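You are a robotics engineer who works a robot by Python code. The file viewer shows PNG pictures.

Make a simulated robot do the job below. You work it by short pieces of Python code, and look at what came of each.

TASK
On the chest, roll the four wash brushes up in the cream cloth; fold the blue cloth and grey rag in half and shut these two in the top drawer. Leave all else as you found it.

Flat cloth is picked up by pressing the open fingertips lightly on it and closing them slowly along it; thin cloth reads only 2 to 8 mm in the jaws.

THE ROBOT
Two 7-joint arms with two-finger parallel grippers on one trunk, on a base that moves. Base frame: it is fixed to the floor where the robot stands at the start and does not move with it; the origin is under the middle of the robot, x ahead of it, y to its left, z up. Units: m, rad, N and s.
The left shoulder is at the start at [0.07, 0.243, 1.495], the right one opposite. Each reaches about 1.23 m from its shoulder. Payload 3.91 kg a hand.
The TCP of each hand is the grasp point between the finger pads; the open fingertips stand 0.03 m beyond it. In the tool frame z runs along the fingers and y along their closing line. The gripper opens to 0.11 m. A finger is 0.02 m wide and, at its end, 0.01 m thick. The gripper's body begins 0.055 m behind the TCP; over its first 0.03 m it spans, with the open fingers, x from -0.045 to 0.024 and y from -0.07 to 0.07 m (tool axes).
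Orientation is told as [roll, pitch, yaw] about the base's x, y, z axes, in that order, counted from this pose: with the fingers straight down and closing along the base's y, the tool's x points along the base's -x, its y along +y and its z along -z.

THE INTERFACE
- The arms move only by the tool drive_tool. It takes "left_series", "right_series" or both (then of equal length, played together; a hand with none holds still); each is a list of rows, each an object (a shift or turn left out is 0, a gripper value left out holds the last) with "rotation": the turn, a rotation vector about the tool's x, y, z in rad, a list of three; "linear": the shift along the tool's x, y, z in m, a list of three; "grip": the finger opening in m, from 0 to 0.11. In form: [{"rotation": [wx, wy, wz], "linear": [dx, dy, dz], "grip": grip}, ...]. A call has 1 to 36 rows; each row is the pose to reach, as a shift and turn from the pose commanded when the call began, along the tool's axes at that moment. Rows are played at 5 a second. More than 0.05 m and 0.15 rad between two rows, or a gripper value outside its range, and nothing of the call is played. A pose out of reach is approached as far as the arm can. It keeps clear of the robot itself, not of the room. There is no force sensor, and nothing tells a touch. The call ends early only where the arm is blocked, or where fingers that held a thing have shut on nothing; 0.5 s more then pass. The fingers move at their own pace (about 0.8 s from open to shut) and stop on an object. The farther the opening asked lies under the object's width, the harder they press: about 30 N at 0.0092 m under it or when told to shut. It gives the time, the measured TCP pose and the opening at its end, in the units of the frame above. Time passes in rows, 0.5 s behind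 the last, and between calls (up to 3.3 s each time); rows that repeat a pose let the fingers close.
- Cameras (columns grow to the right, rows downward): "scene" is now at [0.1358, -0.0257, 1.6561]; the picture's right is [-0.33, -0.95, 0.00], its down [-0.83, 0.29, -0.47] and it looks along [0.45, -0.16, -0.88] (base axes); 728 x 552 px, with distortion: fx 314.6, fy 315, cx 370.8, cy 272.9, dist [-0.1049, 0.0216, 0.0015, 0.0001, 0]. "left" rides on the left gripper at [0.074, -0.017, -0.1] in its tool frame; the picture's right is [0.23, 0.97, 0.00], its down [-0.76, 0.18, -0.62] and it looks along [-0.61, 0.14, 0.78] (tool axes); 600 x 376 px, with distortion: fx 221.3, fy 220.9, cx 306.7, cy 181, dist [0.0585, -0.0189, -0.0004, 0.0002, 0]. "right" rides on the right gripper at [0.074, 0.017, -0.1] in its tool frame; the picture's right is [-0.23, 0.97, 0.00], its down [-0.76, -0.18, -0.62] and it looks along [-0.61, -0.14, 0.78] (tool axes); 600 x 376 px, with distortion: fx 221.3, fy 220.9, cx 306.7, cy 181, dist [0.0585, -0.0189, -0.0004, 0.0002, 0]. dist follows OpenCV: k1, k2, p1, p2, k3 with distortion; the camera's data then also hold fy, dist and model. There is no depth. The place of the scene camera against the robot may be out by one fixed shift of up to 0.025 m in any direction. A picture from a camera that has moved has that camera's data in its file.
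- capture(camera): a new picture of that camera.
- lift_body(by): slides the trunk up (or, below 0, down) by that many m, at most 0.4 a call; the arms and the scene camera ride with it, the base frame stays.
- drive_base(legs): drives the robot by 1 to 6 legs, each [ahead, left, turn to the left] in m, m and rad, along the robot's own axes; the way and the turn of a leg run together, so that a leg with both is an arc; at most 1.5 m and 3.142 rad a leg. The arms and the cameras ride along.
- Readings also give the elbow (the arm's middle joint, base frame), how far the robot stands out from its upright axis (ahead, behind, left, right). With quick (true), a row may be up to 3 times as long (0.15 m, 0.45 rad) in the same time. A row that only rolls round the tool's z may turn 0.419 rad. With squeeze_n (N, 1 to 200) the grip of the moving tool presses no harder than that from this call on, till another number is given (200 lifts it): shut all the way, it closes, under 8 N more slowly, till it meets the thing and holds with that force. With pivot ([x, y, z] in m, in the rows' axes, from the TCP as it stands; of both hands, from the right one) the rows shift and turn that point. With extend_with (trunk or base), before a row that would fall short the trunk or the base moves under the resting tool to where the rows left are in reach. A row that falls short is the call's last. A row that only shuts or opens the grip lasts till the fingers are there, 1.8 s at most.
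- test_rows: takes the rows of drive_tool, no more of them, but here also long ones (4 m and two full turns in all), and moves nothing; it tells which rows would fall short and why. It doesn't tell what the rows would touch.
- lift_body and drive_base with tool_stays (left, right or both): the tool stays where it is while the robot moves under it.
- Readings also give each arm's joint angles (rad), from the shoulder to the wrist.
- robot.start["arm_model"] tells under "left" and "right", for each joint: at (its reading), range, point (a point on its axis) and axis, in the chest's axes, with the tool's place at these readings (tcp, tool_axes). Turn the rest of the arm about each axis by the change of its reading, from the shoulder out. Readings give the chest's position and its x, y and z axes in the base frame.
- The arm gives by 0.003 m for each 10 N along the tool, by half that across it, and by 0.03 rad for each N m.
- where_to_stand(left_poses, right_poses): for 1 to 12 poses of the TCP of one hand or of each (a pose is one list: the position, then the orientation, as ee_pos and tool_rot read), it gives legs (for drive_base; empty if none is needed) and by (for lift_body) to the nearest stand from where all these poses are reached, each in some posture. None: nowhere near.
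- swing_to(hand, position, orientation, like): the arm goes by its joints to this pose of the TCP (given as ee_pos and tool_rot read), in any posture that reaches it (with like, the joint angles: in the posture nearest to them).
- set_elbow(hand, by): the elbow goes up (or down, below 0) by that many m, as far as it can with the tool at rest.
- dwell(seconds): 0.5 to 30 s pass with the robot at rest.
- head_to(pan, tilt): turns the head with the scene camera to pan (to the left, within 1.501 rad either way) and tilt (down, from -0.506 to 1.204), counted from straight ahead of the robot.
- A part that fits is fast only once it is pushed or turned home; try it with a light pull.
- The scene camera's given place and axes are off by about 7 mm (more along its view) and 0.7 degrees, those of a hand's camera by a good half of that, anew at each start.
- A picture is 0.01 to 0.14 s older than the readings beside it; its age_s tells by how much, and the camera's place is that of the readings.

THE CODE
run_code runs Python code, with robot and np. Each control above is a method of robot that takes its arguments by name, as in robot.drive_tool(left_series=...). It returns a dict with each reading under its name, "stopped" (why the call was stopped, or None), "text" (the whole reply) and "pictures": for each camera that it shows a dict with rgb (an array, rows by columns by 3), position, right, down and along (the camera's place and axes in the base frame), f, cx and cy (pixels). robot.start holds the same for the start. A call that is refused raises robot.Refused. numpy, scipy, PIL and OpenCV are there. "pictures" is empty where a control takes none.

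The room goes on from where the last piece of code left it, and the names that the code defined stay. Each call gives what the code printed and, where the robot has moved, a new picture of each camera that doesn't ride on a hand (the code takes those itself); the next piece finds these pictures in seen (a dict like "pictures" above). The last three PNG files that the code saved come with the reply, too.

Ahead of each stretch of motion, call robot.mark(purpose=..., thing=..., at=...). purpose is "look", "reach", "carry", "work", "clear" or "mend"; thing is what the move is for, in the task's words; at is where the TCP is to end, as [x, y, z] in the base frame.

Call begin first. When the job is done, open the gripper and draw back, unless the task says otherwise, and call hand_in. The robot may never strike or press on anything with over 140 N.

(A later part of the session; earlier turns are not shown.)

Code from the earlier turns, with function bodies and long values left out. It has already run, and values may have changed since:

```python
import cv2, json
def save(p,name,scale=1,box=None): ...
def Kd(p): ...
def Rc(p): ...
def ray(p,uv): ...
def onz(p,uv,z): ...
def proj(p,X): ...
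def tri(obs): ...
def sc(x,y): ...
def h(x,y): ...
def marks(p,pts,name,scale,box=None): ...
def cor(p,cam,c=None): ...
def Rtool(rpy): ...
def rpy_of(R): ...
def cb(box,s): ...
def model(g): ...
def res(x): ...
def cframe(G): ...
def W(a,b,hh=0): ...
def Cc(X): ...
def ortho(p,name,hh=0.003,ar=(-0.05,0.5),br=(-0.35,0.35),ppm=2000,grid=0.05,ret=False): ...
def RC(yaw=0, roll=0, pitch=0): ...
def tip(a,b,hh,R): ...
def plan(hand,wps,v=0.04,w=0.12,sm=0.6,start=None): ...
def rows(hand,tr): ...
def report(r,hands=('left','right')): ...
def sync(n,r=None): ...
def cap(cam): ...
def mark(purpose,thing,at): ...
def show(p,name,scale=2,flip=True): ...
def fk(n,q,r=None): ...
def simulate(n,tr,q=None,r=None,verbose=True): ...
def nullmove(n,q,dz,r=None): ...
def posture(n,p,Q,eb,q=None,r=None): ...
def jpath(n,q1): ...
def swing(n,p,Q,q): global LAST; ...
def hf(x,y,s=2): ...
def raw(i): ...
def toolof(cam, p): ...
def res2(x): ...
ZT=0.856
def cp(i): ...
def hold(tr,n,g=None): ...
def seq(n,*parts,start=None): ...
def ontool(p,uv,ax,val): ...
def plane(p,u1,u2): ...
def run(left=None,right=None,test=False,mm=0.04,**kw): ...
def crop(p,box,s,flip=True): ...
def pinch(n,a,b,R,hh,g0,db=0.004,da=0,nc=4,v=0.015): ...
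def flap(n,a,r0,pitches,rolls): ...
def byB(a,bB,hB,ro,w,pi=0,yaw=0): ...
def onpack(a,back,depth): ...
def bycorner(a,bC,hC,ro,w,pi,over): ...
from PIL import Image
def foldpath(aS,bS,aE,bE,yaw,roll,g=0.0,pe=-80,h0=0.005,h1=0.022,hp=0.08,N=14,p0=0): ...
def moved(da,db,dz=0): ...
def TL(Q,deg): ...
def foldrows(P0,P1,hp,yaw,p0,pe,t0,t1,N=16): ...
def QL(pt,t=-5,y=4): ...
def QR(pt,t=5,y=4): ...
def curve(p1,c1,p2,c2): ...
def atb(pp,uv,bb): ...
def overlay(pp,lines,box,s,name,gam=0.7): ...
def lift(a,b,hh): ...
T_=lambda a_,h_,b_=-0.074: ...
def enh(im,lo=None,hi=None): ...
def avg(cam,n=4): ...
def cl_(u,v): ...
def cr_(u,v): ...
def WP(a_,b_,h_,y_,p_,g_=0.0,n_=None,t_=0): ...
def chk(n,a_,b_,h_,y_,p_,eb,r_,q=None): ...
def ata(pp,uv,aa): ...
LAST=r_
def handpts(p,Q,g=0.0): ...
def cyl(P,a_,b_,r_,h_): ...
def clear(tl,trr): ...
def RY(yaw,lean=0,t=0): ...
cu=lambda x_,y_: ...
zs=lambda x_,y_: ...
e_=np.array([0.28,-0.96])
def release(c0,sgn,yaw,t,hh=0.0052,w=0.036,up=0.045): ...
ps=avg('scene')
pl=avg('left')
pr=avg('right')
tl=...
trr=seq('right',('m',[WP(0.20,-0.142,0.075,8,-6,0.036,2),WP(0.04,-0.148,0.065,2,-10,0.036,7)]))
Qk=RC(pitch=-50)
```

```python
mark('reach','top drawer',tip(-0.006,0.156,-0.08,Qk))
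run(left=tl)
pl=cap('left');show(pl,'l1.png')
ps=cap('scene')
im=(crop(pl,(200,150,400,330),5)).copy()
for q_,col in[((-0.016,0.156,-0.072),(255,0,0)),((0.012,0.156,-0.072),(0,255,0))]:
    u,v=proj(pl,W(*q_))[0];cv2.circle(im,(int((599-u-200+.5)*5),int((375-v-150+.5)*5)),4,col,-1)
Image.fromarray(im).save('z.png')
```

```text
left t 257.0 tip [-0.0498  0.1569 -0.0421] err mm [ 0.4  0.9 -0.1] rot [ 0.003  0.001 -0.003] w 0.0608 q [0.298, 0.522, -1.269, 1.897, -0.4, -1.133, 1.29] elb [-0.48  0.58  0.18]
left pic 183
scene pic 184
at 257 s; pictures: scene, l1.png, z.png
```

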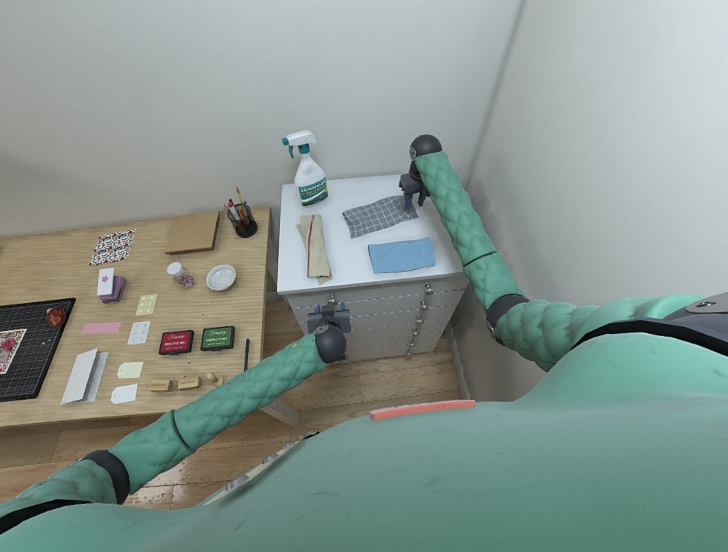

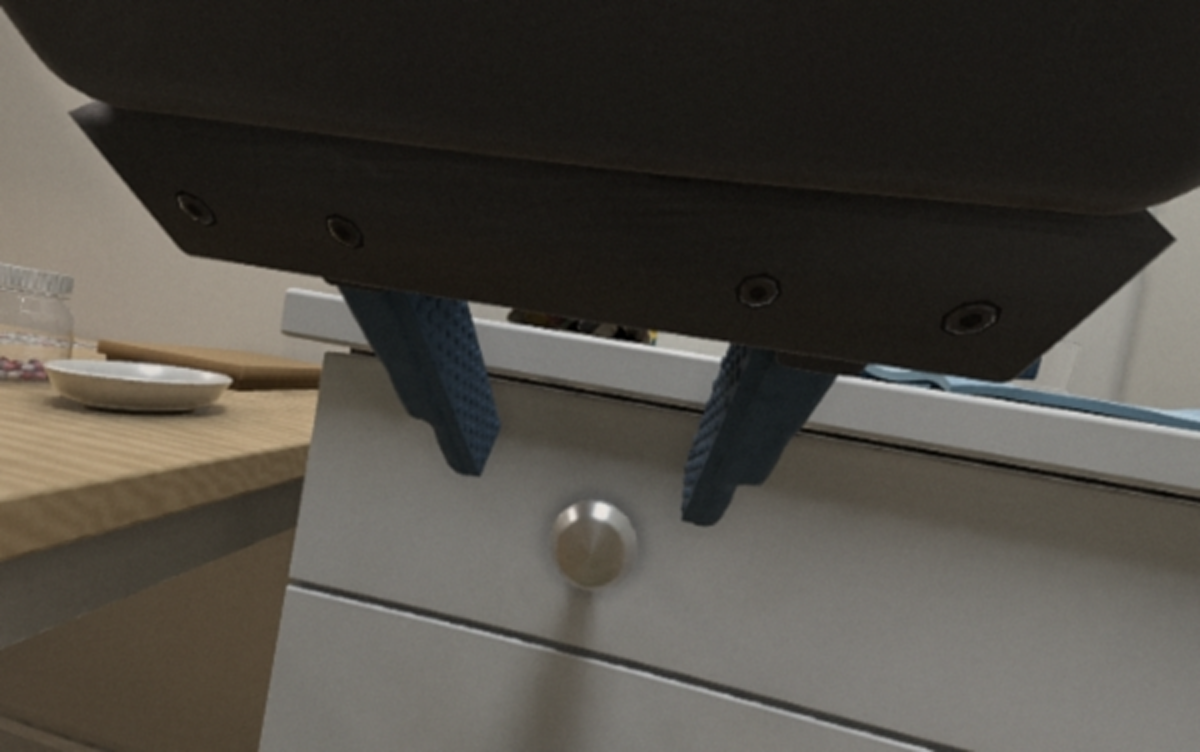

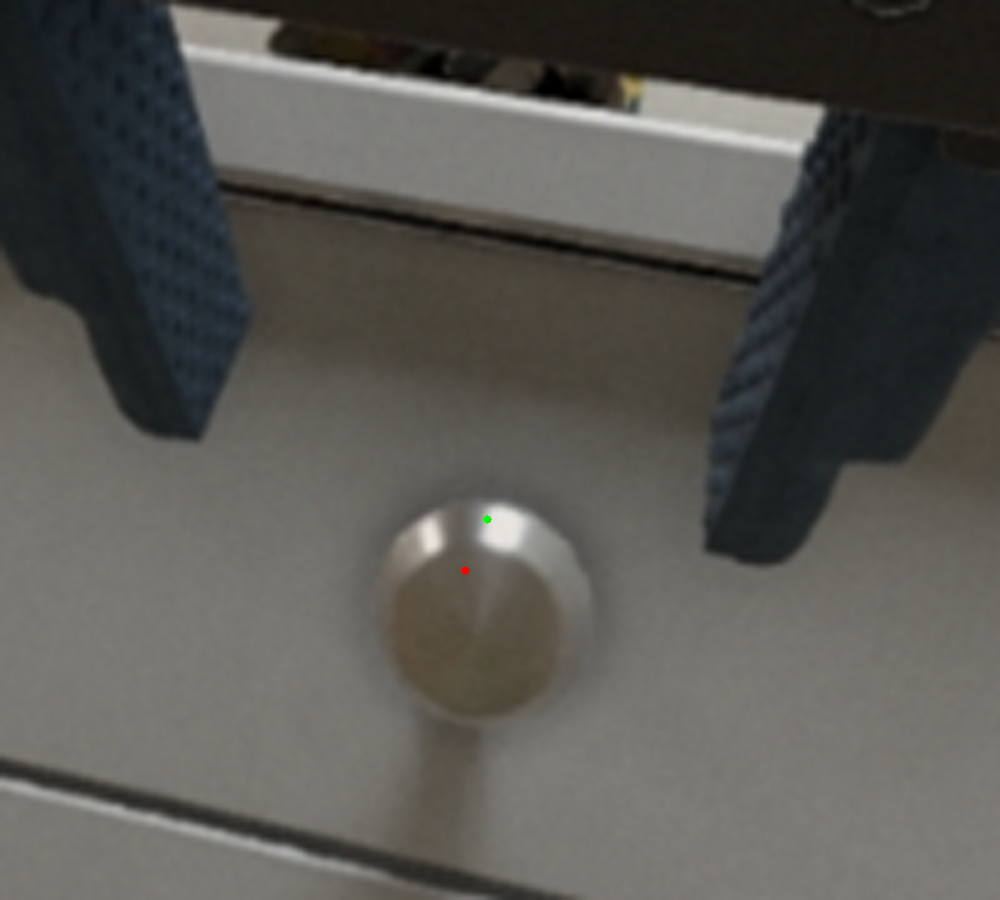

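```python
kuv=hf((200+(486+.5)/5)*2-.5,(150+(611+.5)/5)*2-.5)
X,e=tri([(pl,kuv),(cp(141),hf(163,540))]);print(Cc(X).round(4),e)
X2,e=tri([(pl,kuv),(ps,(332,301))]);print(Cc(X2).round(4),e)
print('dia',43/221*((X-pl['position'])@np.array(pl['along'])))
for uv in[(326,353),(289,579),(700,410),(700,678),(287,290),(283,333)]:
    print(uv,ata(pl,hf(*uv),0.012).round(3),ata(pl,hf(*uv),-0.005).round(3))
Image.fromarray(enh(crop(cp(141),(40,230,140,300),10))).save('z.png')
```

```text
[-0.018   0.1516 -0.0767] [array([0., 0.]), array([-0., -0.])]
[-0.0163  0.1531 -0.0774] [array([1.7, 0.5]), array([ 0.4, -0. ])]
dia 0.033113642317910315
(326, 353) [ 0.012  0.297 -0.025] [-0.005  0.284 -0.024]
(289, 579) [ 0.012  0.298 -0.137] [-0.005  0.284 -0.126]
(700, 410) [ 0.012  0.118 -0.02 ] [-0.005  0.12  -0.02 ]
(700, 678) [ 0.012  0.099 -0.134] [-0.005  0.103 -0.123]
(287, 290) [0.012 0.322 0.002] [-0.005  0.307  0.001]
(283, 333) [ 0.012  0.321 -0.019] [-0.005  0.306 -0.018]
at 257 s; pictures: z.png
```

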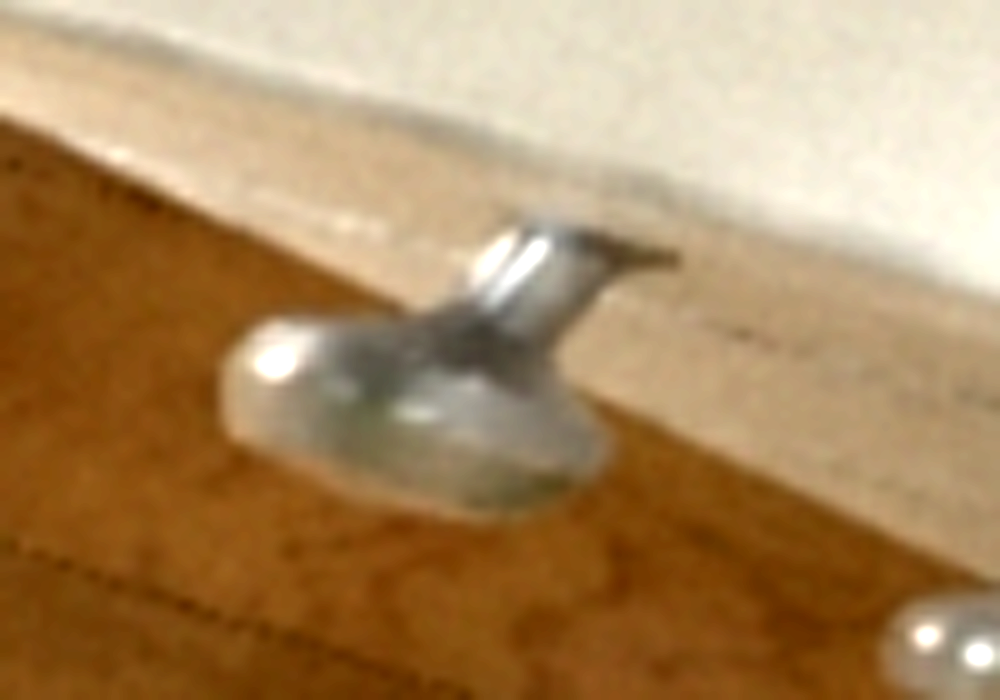

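```python
tl=seq('left',('m',[WP(-0.034,0.152,-0.063,0,-50,0.056,1.5),WP(-0.0073,0.152,-0.086,0,-50,0.052,2.5)]))
tl+=[WP(-0.0073,0.152,-0.086,0,-50,0.0)]
run(left=tl)
print(LAST['left_gripper_width'])
if 0.022<LAST['left_gripper_width']<0.04:
    mark('work','top drawer',tip(-0.2373,0.152,-0.086,Qk))
    tl=seq('left',('m',[WP(-0.025,0.152,-0.086,0,-50,0.0,3),WP(-0.215,0.152,-0.086,0,-50,0.0,9),WP(-0.2373,0.152,-0.086,0,-50,0.0,2)]))
    run(left=tl)
ps=avg('scene');pl=cap('left');show(pl,'l1.png')
Image.fromarray(crop(ps,(260,230,510,400),6,flip=False)).save('z.png')
```

```text
left t 259.2 tip [-0.0065  0.1521 -0.0861] err mm [ 0.8  0.  -0.1] rot [-0.002  0.002 -0.001] w 0.0342 q [0.328, 0.464, -1.262, 1.744, -0.396, -1.038, 1.316] elb [-0.46  0.56  0.17]
0.0342
left t 262.6 tip [-0.2351  0.1503 -0.086 ] err mm [ 1.8 -2.1  0. ] rot [-0.003  0.     0.003] w 0.0342 q [0.063, 0.604, -1.358, 1.986, -0.702, -1.168, 1.452] elb [-0.6   0.6   0.17]
scene pic 185
left pic 186
at 263 s; pictures: scene, l1.png, z.png
```

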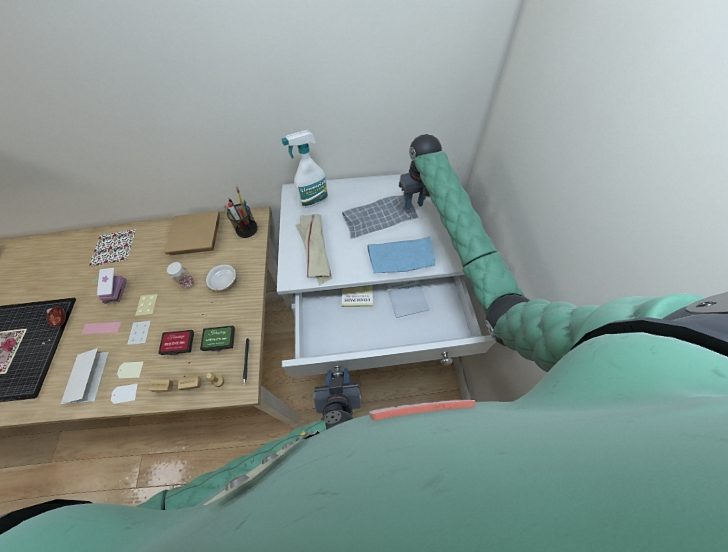

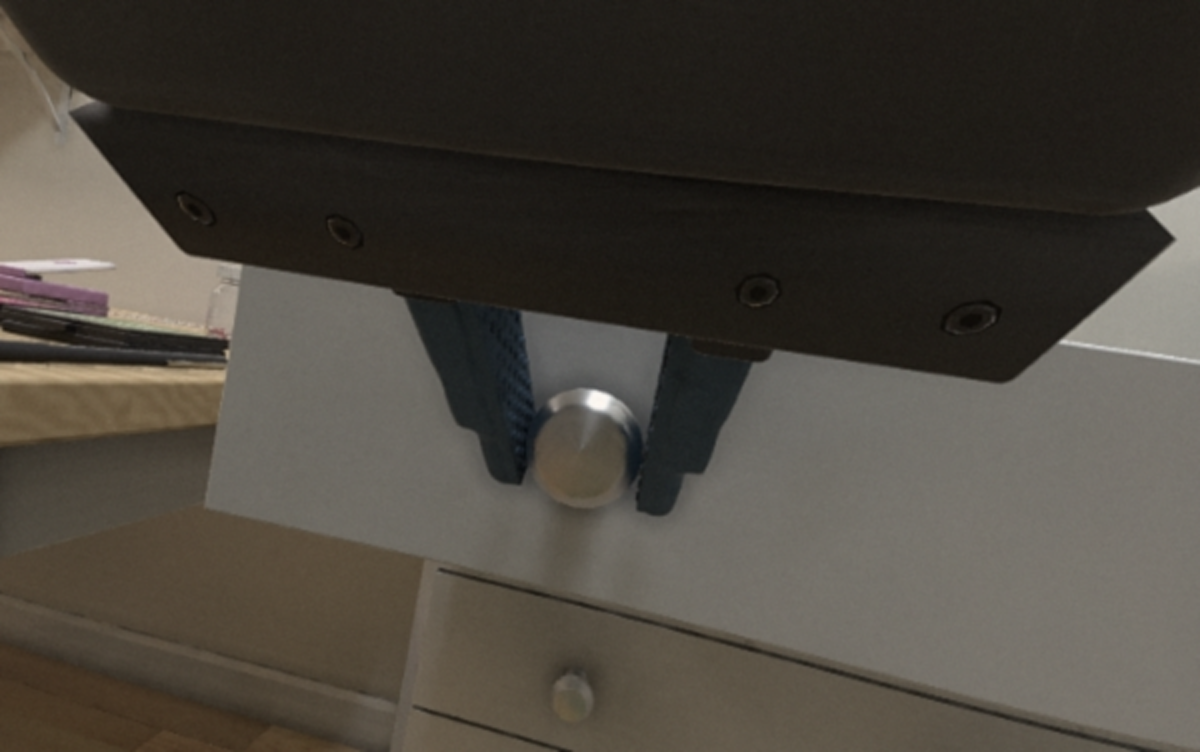

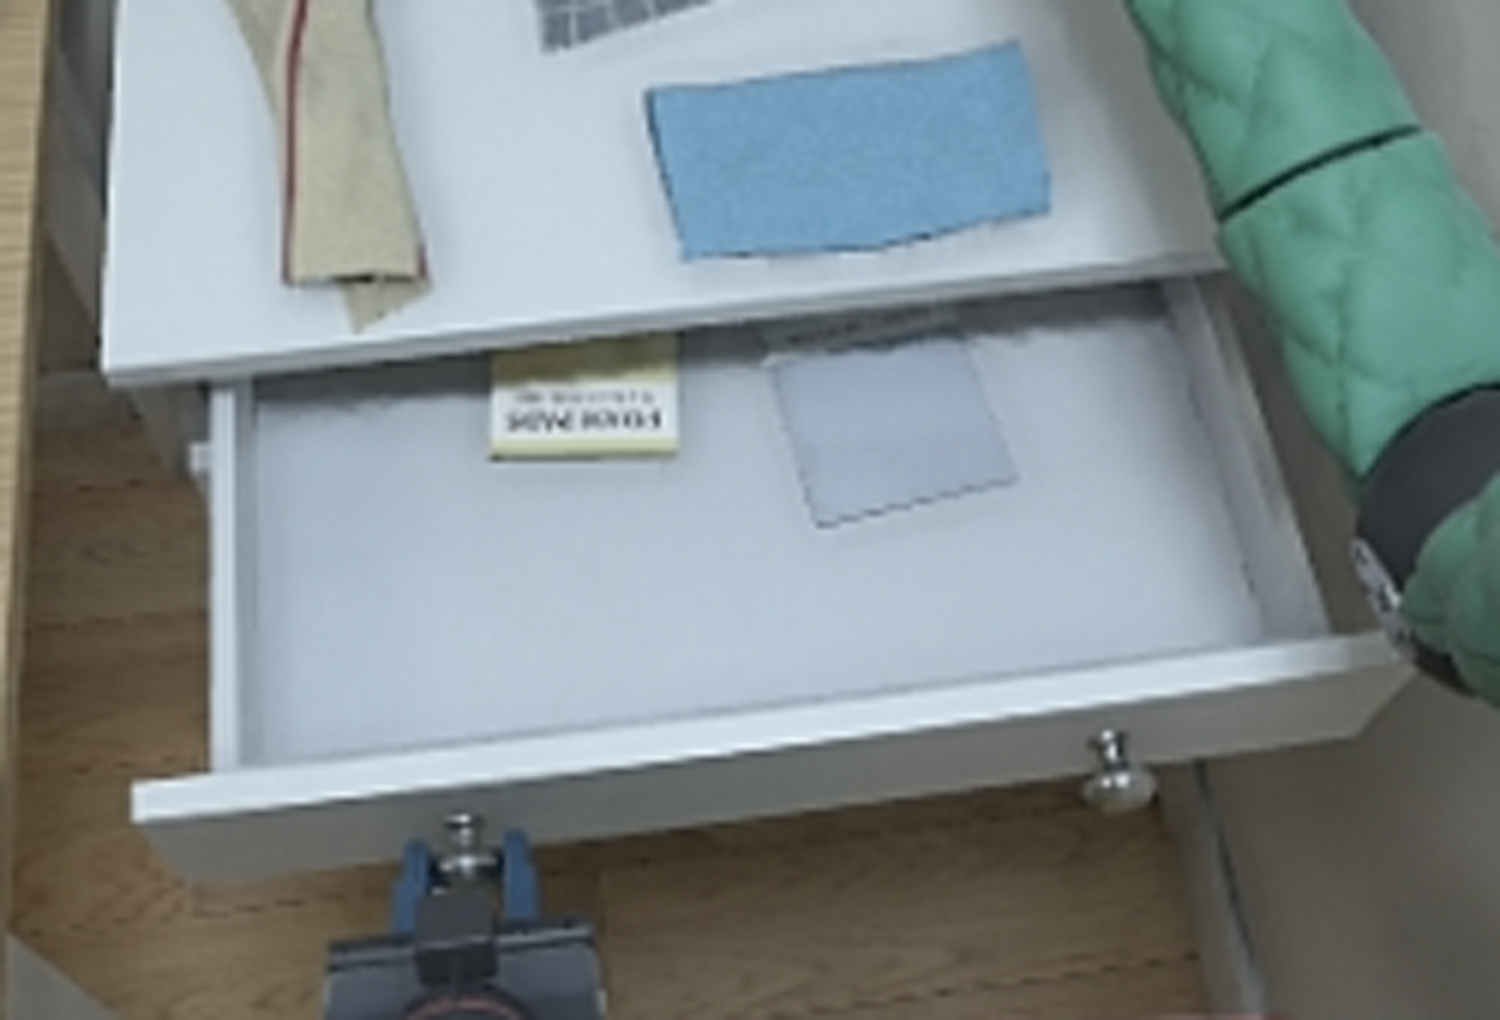

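```python
ortho(ps,'o1.png',hh=-0.122,ar=(-0.25,0.15),br=(-0.33,0.33),ppm=2200,grid=0.05)
zs=lambda x_,y_:(260+(x_+.5)/6-.5,230+(y_+.5)/6-.5)
for nm,uv in[('front top outer L',(133,820)),('front top inner L',(133,783)),('front top inner R',(1372,632)),('L side top outer',(210,770)),('L side top inner',(238,768)),('R side top inner',(1300,635)),('R side top outer',(1328,632))]:
    print(nm,Cc(onz(ps,zs(*uv),ZT-0.022)).round(3),Cc(onz(ps,zs(*uv),ZT-0.04)).round(3))
for nm,uv in[('L floor edge',(258,620)),('R floor edge',(1250,590)),('R floor edge2',(1170,330))]:
    print(nm,[Cc(onz(ps,zs(*uv),ZT+hh)).round(3) for hh in(-0.11,-0.125)])
```

```text
front top outer L [-0.224  0.294 -0.022] [-0.218  0.299 -0.04 ]
front top inner L [-0.207  0.295 -0.022] [-0.201  0.299 -0.04 ]
front top inner R [-0.206 -0.279 -0.022] [-0.2   -0.287 -0.04 ]
L side top outer [-0.205  0.26  -0.022] [-0.199  0.264 -0.04 ]
L side top inner [-0.205  0.247 -0.022] [-0.199  0.251 -0.04 ]
R side top inner [-0.202 -0.244 -0.022] [-0.196 -0.251 -0.04 ]
R side top outer [-0.203 -0.258 -0.022] [-0.197 -0.265 -0.04 ]
L floor edge [array([-0.1  ,  0.253, -0.11 ]), array([-0.093,  0.256, -0.125])]
R floor edge [array([-0.146, -0.26 , -0.11 ]), array([-0.14 , -0.266, -0.125])]
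R floor edge2 [array([ 0.012, -0.258, -0.11 ]), array([ 0.02 , -0.264, -0.125])]
at 263 s; pictures: o1.png
```

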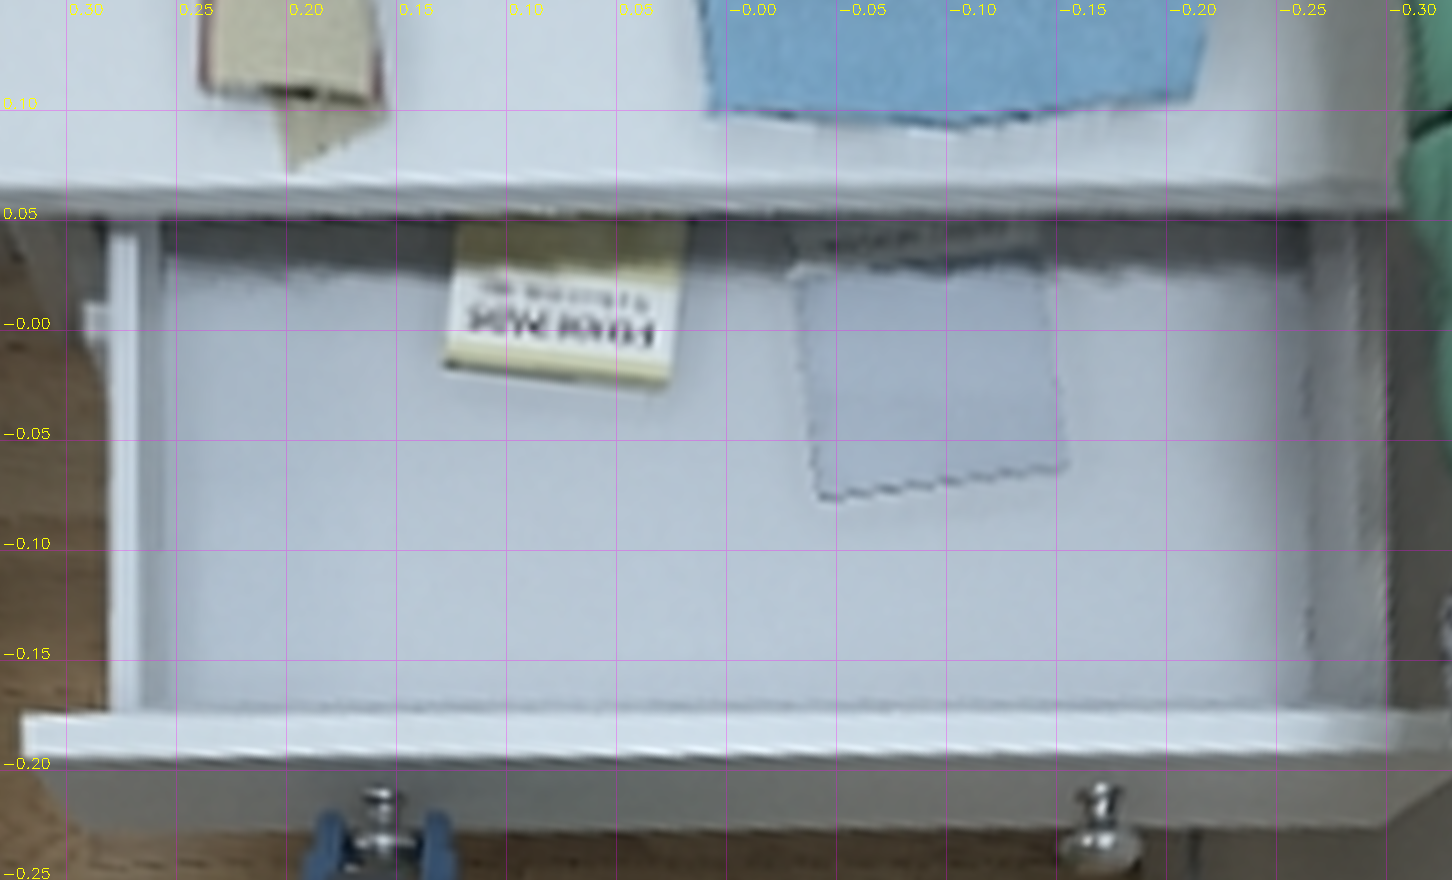

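```python
QbL=RC(yaw=2,pitch=-3);QbR=RC(yaw=2,pitch=-6)
tl=seq('left',('m',[WP(-0.2365,0.151,-0.0855,0,-50,0.055,1),WP(-0.239,0.151,-0.083,0,-50,0.06,1.5),WP(-0.275,0.15,-0.04,0,-48,0.06,2),WP(-0.255,0.13,0.03,0,-38,0.05,2.5),WP(-0.06,0.035,0.06,2,-12,0.036),WP(0.027,0.0,0.04,2,-3,0.036,3)],dict(v=0.04,sm=0.5)))
print(len(tl));run(left=tl,test=True)
pH=tip(0.035,-0.149,0.05,QbR)
for eb in(-0.17,-0.2):
    qH,e=posture('right',pH,QbR,eb);print(qH.round(2),e)
    fut=seq('right',('m',[WP(0.035,-0.135,0.006,2,-4),WP(0.15,-0.135,0.07,2,-8),WP(0.06,-0.135,0.01,2,-4),WP(0.05,-0.14,0.13,2,-14),WP(-0.09,-0.19,0.03,0,-8),WP(-0.175,-0.19,-0.09,0,-2)]),start=(pH,QbR,0))
    simulate('right',fut,q=qH)
jpath('right',qH)
```

```text
17
left sim end q [ 0.49  0.05 -1.    1.6   0.41 -1.78  0.89] elbow [-0.316  0.364  0.172] min b 0.364 min h 0.144 max err 0.0001 margin [1.2  0.46 1.2  0.27 2.17 0.23 1.55]
17 rows: every row is in reach
[ 0.    0.02  0.14  1.99  0.02 -1.89  0.01] 2.2838164134375075e-06
right sim end q [-0.42 -0.04  0.2   2.06  0.05 -1.61 -0.01] elbow [-0.683 -0.182  0.129] min b -0.185 min h 0.097 max err 0.0001 margin [0.74 0.37 2.36 0.33 2.81 0.11 2.98]
[-0.    0.08  0.1   1.99  0.07 -1.89  0.08] 2.260709837527298e-06
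right sim end q [-0.43  0.03  0.15  2.06  0.09 -1.61  0.06] elbow [-0.683 -0.217  0.132] min b -0.22 min h 0.098 max err 0.0001 margin [0.72 0.43 2.4  0.33 2.76 0.11 2.92]
  tip [ 0.238 -0.142  0.05 ] elb [-0.246 -0.262  0.169]
  tip [ 0.201 -0.133  0.045] elb [-0.285 -0.249  0.148]
  tip [ 0.162 -0.129  0.042] elb [-0.325 -0.236  0.13 ]
  tip [ 0.121 -0.131  0.042] elb [-0.368 -0.224  0.116]
  tip [ 0.079 -0.138  0.045] elb [-0.412 -0.212  0.106]
  tip [ 0.035 -0.149  0.05 ] elb [-0.456 -0.2    0.099]
at 263 s; pictures: scene
```

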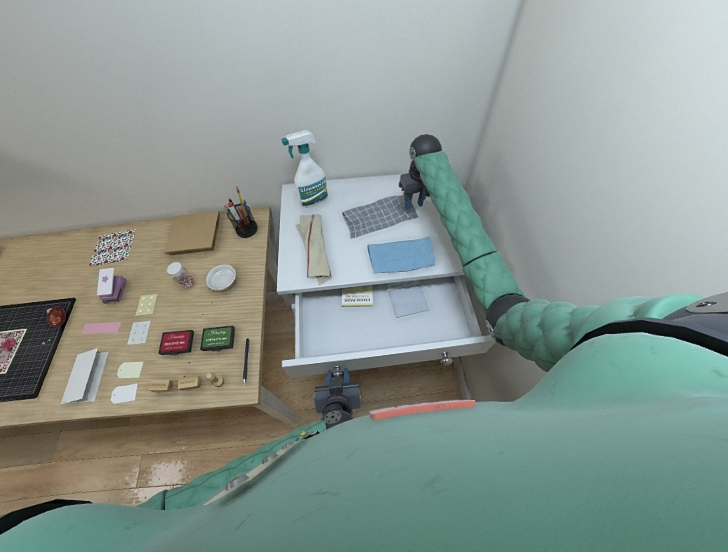

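```python
QbR=RC(yaw=2,pitch=-8);pH=tip(0.036,-0.149,0.048,QbR)
qH,e=posture('right',pH,QbR,-0.2)
mark('reach','blue cloth',tip(0.035,-0.149,0.008,QbR))
swing('right',pH,QbR,qH)
run(left=tl)
pl=avg('left');pr=avg('right');show(pl,'l1.png');show(pr,'r1.png')
a1=ortho(pl,'o1.png',hh=0.008,ar=(-0.02,0.14),br=(-0.2,0.06),ppm=5000,grid=0.02)
```

```text
right t 264.9 tip [ 0.0362 -0.1483  0.0484] err mm [0.3 0.7 0.4] rot [-0.    -0.001  0.001] w 0.0355 q [-0.024, 0.082, 0.099, 2.007, 0.073, -1.847, 0.079] elb [-0.47 -0.2   0.1 ]
left t 268.7 tip [0.0271 0.0002 0.0397] err mm [ 0.3  0.1 -0.3] rot [ 0.002  0.003 -0.001] w 0.0353 q [0.487, 0.056, -0.995, 1.618, 0.405, -1.792, 0.894] elb [-0.32  0.37  0.17]
left pic 187
right pic 188
at 269 s; pictures: scene, l1.png, r1.png, o1.png
```

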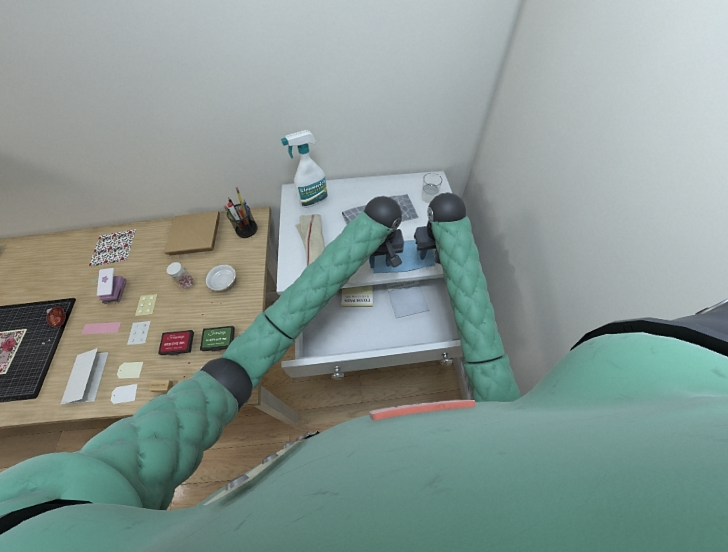

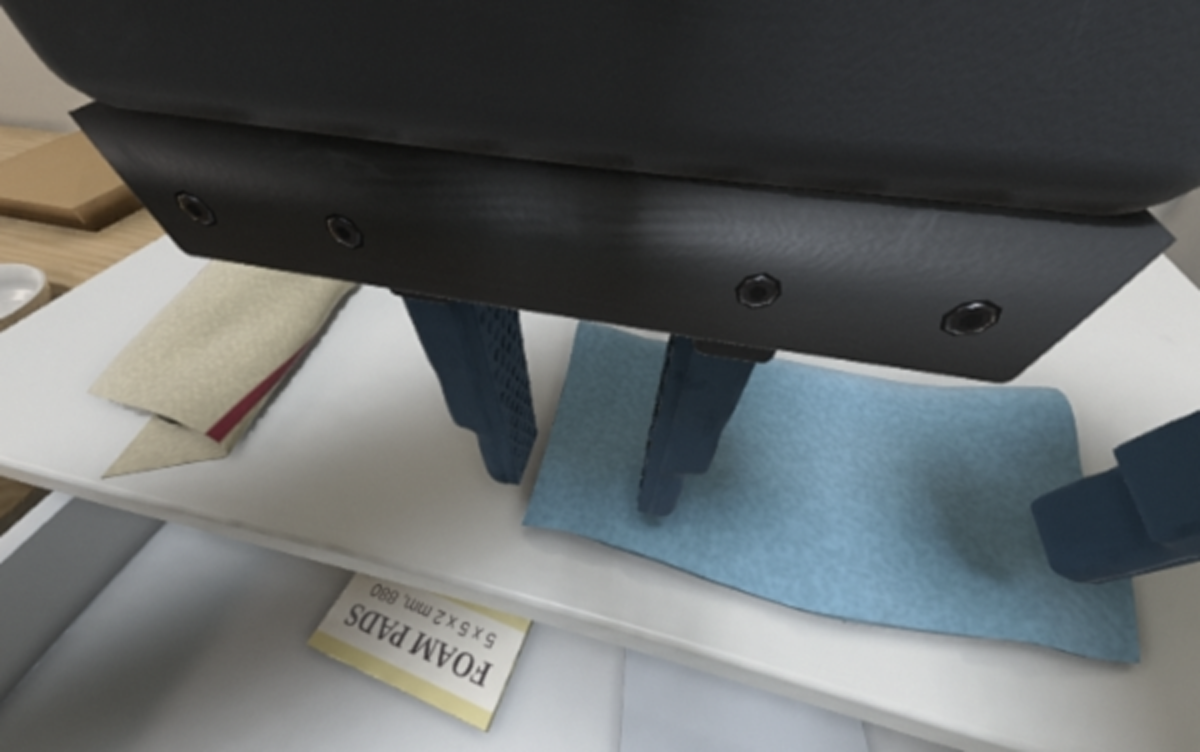

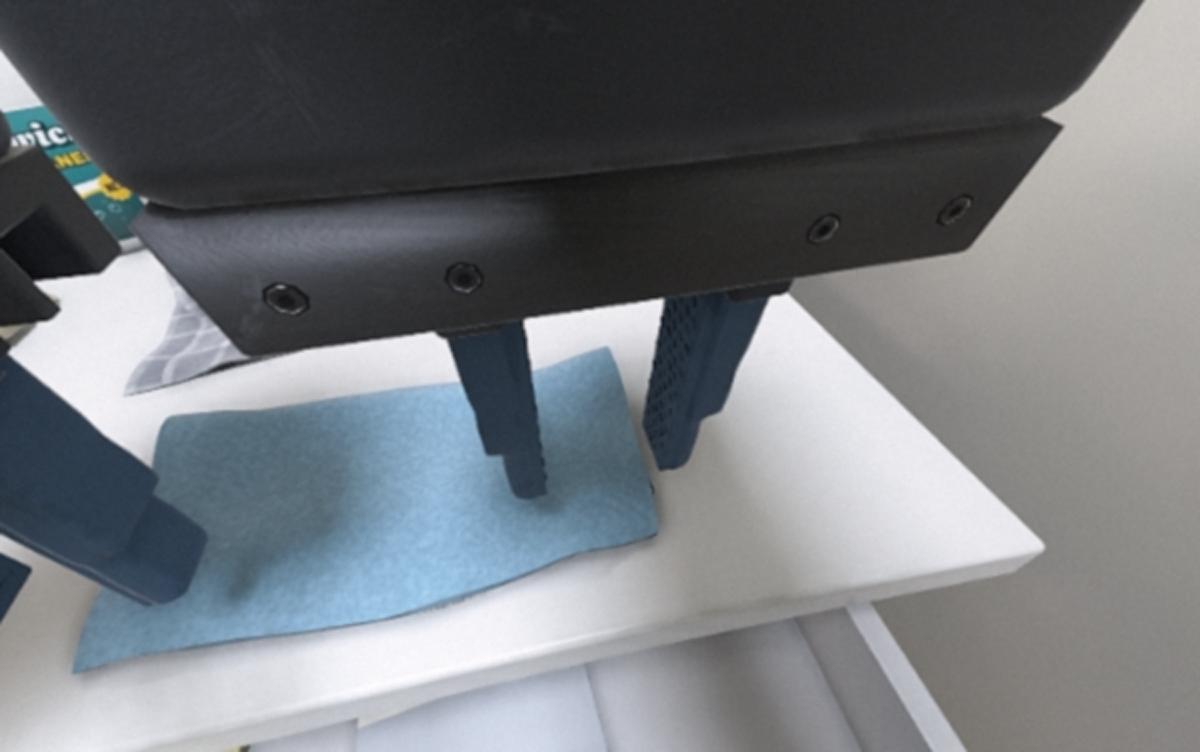

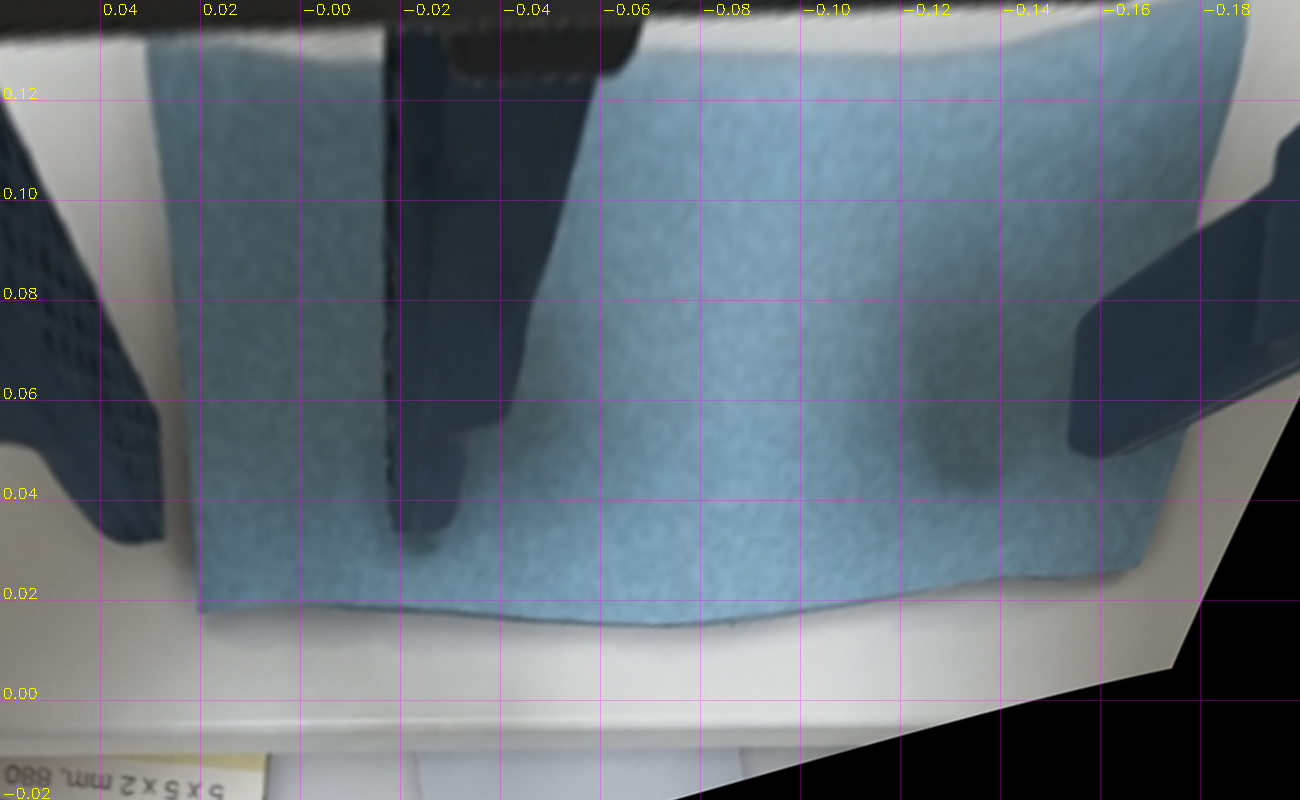

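```python
for nm,u1,u2 in[('L',(524,523),(73,672)),('R',(1139,660),(657,533))]:
    X,e=tri([(pl,hf(*u1)),(pr,hf(*u2))]);print(nm,Cc(X).round(4),e)
print('lowR',Cc(onz(pr,hf(654,490),ZT+0.007)).round(4),'edge',Cc(onz(pr,hf(656,512),ZT+0.009)).round(4))
ps=avg('scene')
zs=lambda x_,y_:(260+(x_+.5)/6-.5,230+(y_+.5)/6-.5)
for nm,u1,u2 in[('padFR',(487,730),(678,451)),('padFL',(307,647),(490,455))]:
    X,e=tri([(pl,hf(*u1)),(ps,zs(*u2))]);print(nm,Cc(X).round(4),e)
print('L floor edge',atb(pl,hf(163,523),0.251).round(4),atb(pl,hf(60,635),0.251).round(4),'R floor edge',atb(pr,hf(797,622),-0.251).round(4),atb(pr,hf(860,745),-0.251).round(4))
print('L side top',atb(pl,hf(72,498),0.251).round(4),'R side top',atb(pr,hf(847,607),-0.251).round(4))
X,e=tri([(pl,hf(862,722)),(pr,hf(587,666))]);print('packet R edge',Cc(X).round(4),e)
```

```text
L [0.0182 0.0196 0.0084] [array([-0.1,  0.3]), array([ 0.1, -0.4])]
R [ 0.0282 -0.1706  0.0051] [array([ 0. , -1.3]), array([0.2, 1. ])]
lowR [ 0.0451 -0.1746  0.007 ] edge [ 0.034  -0.1718  0.009 ]
scene pic 189
padFR [-0.0351  0.0272 -0.0969] [array([-0.1, -0.2]), array([-0.1, -0. ])]
padFL [-0.0269  0.1261 -0.0951] [array([0.1, 0.4]), array([0.1, 0.1])]
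L floor edge [ 0.0081  0.251  -0.099 ] [-0.0526  0.251  -0.1006] R floor edge [ 0.0136 -0.251  -0.0905] [-0.0371 -0.251  -0.0902]
L side top [-0.0024  0.251  -0.0483] R side top [ 0.002  -0.251  -0.0395]
packet R edge [ 0.0154 -0.1385 -0.1005] [array([-0.1,  1.6]), array([-0.1, -1.5])]
at 269 s; pictures: none, as the robot has not moved
```

```python
p_,Q_=np.array(LAST['right_ee_pos']),Rtool(LAST['right_tool_rot'])
for uv in[(133,227),(1063,126),(248,355),(970,250),(0,45),(1140,0),(160,205),(1045,115)]:
    o,v=ray(pr,hf(*uv));ot=Q_.T@(o-p_);vt=Q_.T@v
    print(uv,[(ot+vt*(x_-ot[0])/vt[0]).round(4) for x_ in(0.024,0.02)])
# the left gripper's end as the right camera sees it
pL,QL_=np.array(LAST['left_ee_pos']),Rtool(LAST['left_tool_rot'])
im=crop(pr,(0,30,150,200),6).copy()
for y_,col in[(-0.053,(255,0,0)),(-0.058,(0,255,0)),(-0.063,(255,255,0))]:
    for x_ in(-0.024,0,0.024):
        for z_ in(-0.055,-0.075):
            u,v=proj(pr,pL+QL_@np.array([x_,y_,z_]))[0];cv2.circle(im,(int((599-u+.5)*6),int((375-v-30+.5)*6)),4,col,-1)
Image.fromarray((255*(im/255.)**0.6).astype(np.uint8)).save('z.png')
```

```text
(133, 227) [array([ 0.024 ,  0.0537, -0.0742]), array([ 0.02  ,  0.0564, -0.0721])]
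(1063, 126) [array([ 0.024 , -0.0521, -0.0741]), array([ 0.02  , -0.0583, -0.072 ])]
(248, 355) [array([ 0.024 ,  0.0535, -0.0564]), array([ 0.02  ,  0.0563, -0.0528])]
(970, 250) [array([ 0.024 , -0.053 , -0.0559]), array([ 0.02  , -0.0593, -0.0522])]
(0, 45) [array([ 0.024 ,  0.0524, -0.0885]), array([ 0.02  ,  0.0551, -0.0876])]
(1140, 0) [array([ 0.024 , -0.0498, -0.0869]), array([ 0.02  , -0.0557, -0.0859])]
(160, 205) [array([ 0.024 ,  0.0502, -0.076 ]), array([ 0.02  ,  0.0527, -0.0741])]
(1045, 115) [array([ 0.024 , -0.0479, -0.0757]), array([ 0.02  , -0.0537, -0.0738])]
at 269 s; pictures: z.png
```

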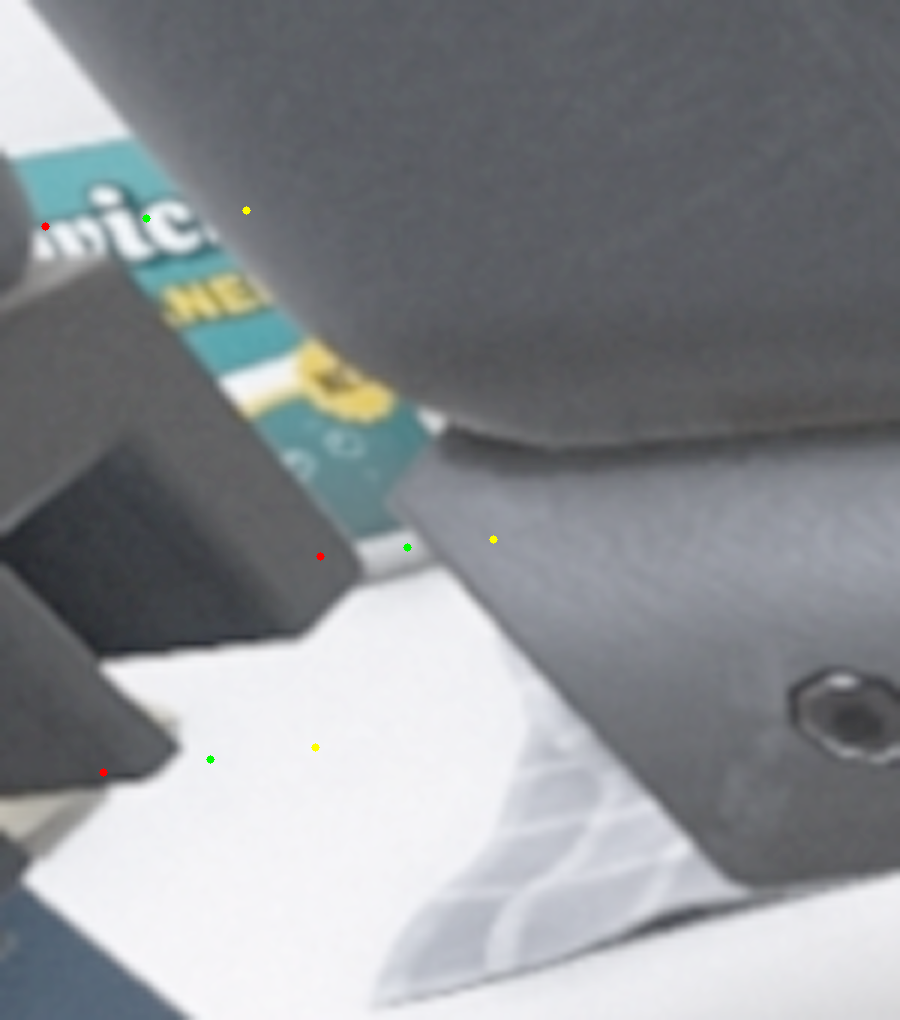

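```python
QpL=RY(2,-3,-0.8);QpR=RY(3,-4,0.5)
def press(n,c,Q,hh,w,h1=0.016): return seq(n,('m',[(tip(*c,h1,Q),Q,w,2),(tip(*c,hh,Q),Q,w,2)]))
def closing(c,d,Q,hh,w,n=5): return [(tip(*(np.array(c)+np.array(d)*(i+1)/n),hh,Q),Q,w*(1-(i+1)/n)) for i in range(n)]
cLp=(0.027,-0.0025);cRp=(0.0335,-0.149)
tl=press('left',cLp,QpL,0.005,0.036)+closing(cLp,(0,-0.0105),QpL,0.005,0.036)
trr=press('right',cRp,QpR,0.005,0.036)+closing(cRp,(0,0.0105),QpR,0.005,0.036)
print(len(tl),len(trr))
run(left=tl,right=trr)
pl=cap('left');pr=cap('right')
Image.fromarray(np.hstack([enh(crop(pl,(220,160,380,300),5)),enh(crop(pr,(220,160,380,300),5))])).save('z.png')
```

```text
10 10
left t 271.2 tip [ 0.0284 -0.0125  0.0082] err mm [1.4 0.3 3.1] rot [-0.001 -0.006 -0.   ] w 0.0036 q [0.469, 0.038, -1.005, 1.555, 0.38, -1.721, 0.883] elb [-0.33  0.36  0.16]
right t 271.2 tip [ 0.0335 -0.139   0.008 ] err mm [-0.1 -0.6  3. ] rot [ 0.    -0.     0.003] w 0.0085 q [-0.021, 0.077, 0.087, 1.929, 0.086, -1.836, 0.07] elb [-0.47 -0.2   0.1 ]
left pic 190
right pic 191
at 271 s; pictures: scene, z.png
```

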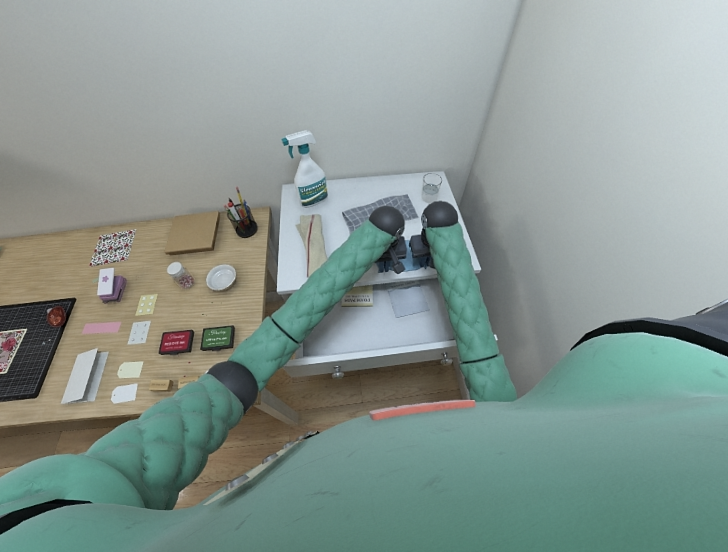

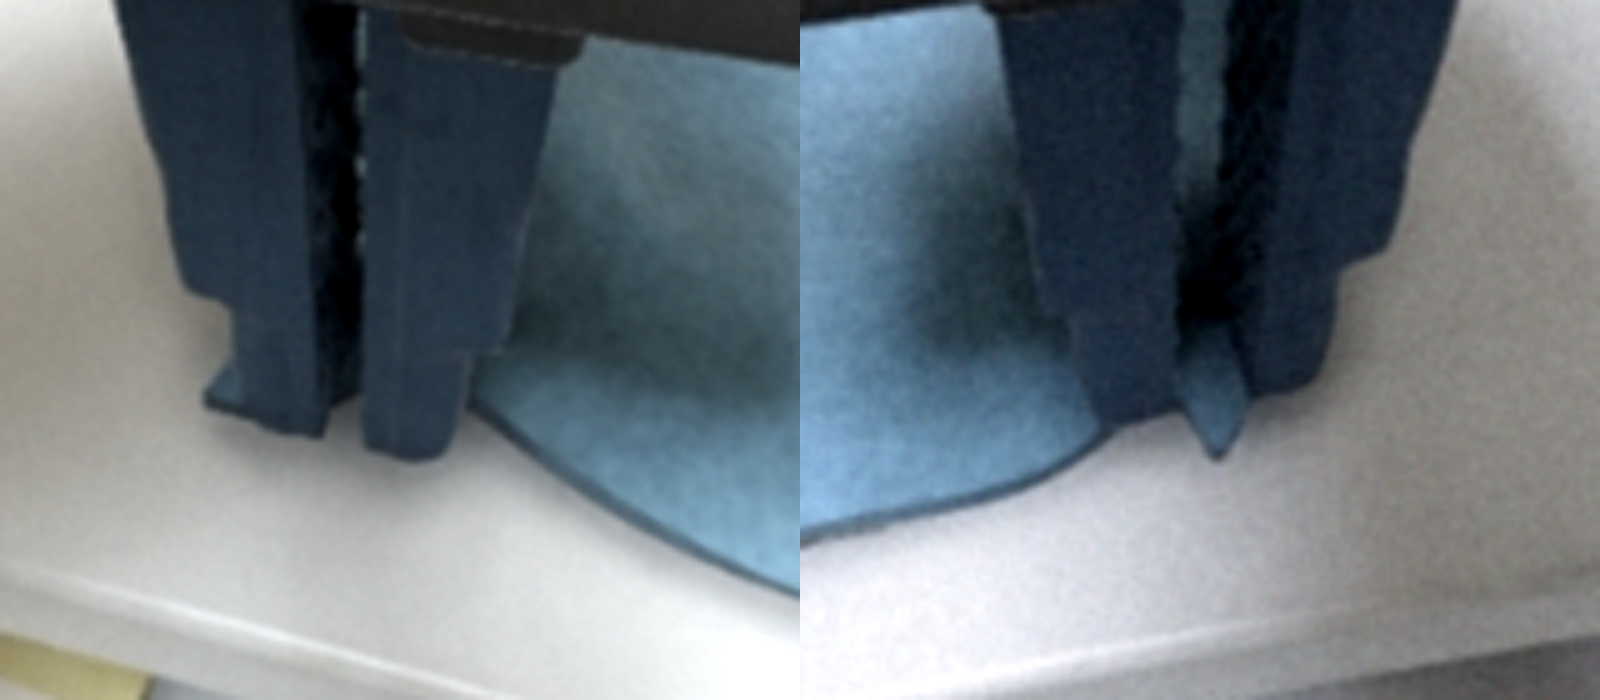

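```python
mark('work','blue cloth',tip(0.14,-0.012,0.07,QpL))
tl=seq('left',('m',[WP(0.032,-0.0125,0.025,2,-4,0,2,-3),WP(0.048,-0.012,0.055,2,-7,0,2,-4)]))
trr=seq('right',('m',[WP(0.038,-0.1395,0.025,3,-6,0,2,3),WP(0.055,-0.141,0.055,3,-10,0,2,4)]))
run(left=tl,right=trr)
pl=cap('left');pr=cap('right');show(pl,'l1.png');show(pr,'r1.png')
```

```text
left t 273.1 tip [ 0.0489 -0.012   0.0545] err mm [ 1.  -0.3 -0.5] rot [ 0.003  0.005 -0.003] w 0.0032 q [0.496, 0.051, -0.981, 1.625, 0.401, -1.714, 0.88] elb [-0.32  0.36  0.17]
right t 273.1 tip [ 0.0544 -0.1412  0.055 ] err mm [-0.5 -0.1  0. ] rot [ 0.001  0.003 -0.003] w 0.0031 q [-0.002, 0.075, 0.122, 1.998, 0.136, -1.826, 0.058] elb [-0.46 -0.2   0.1 ]
left pic 192
right pic 193
at 273 s; pictures: scene, l1.png, r1.png
```

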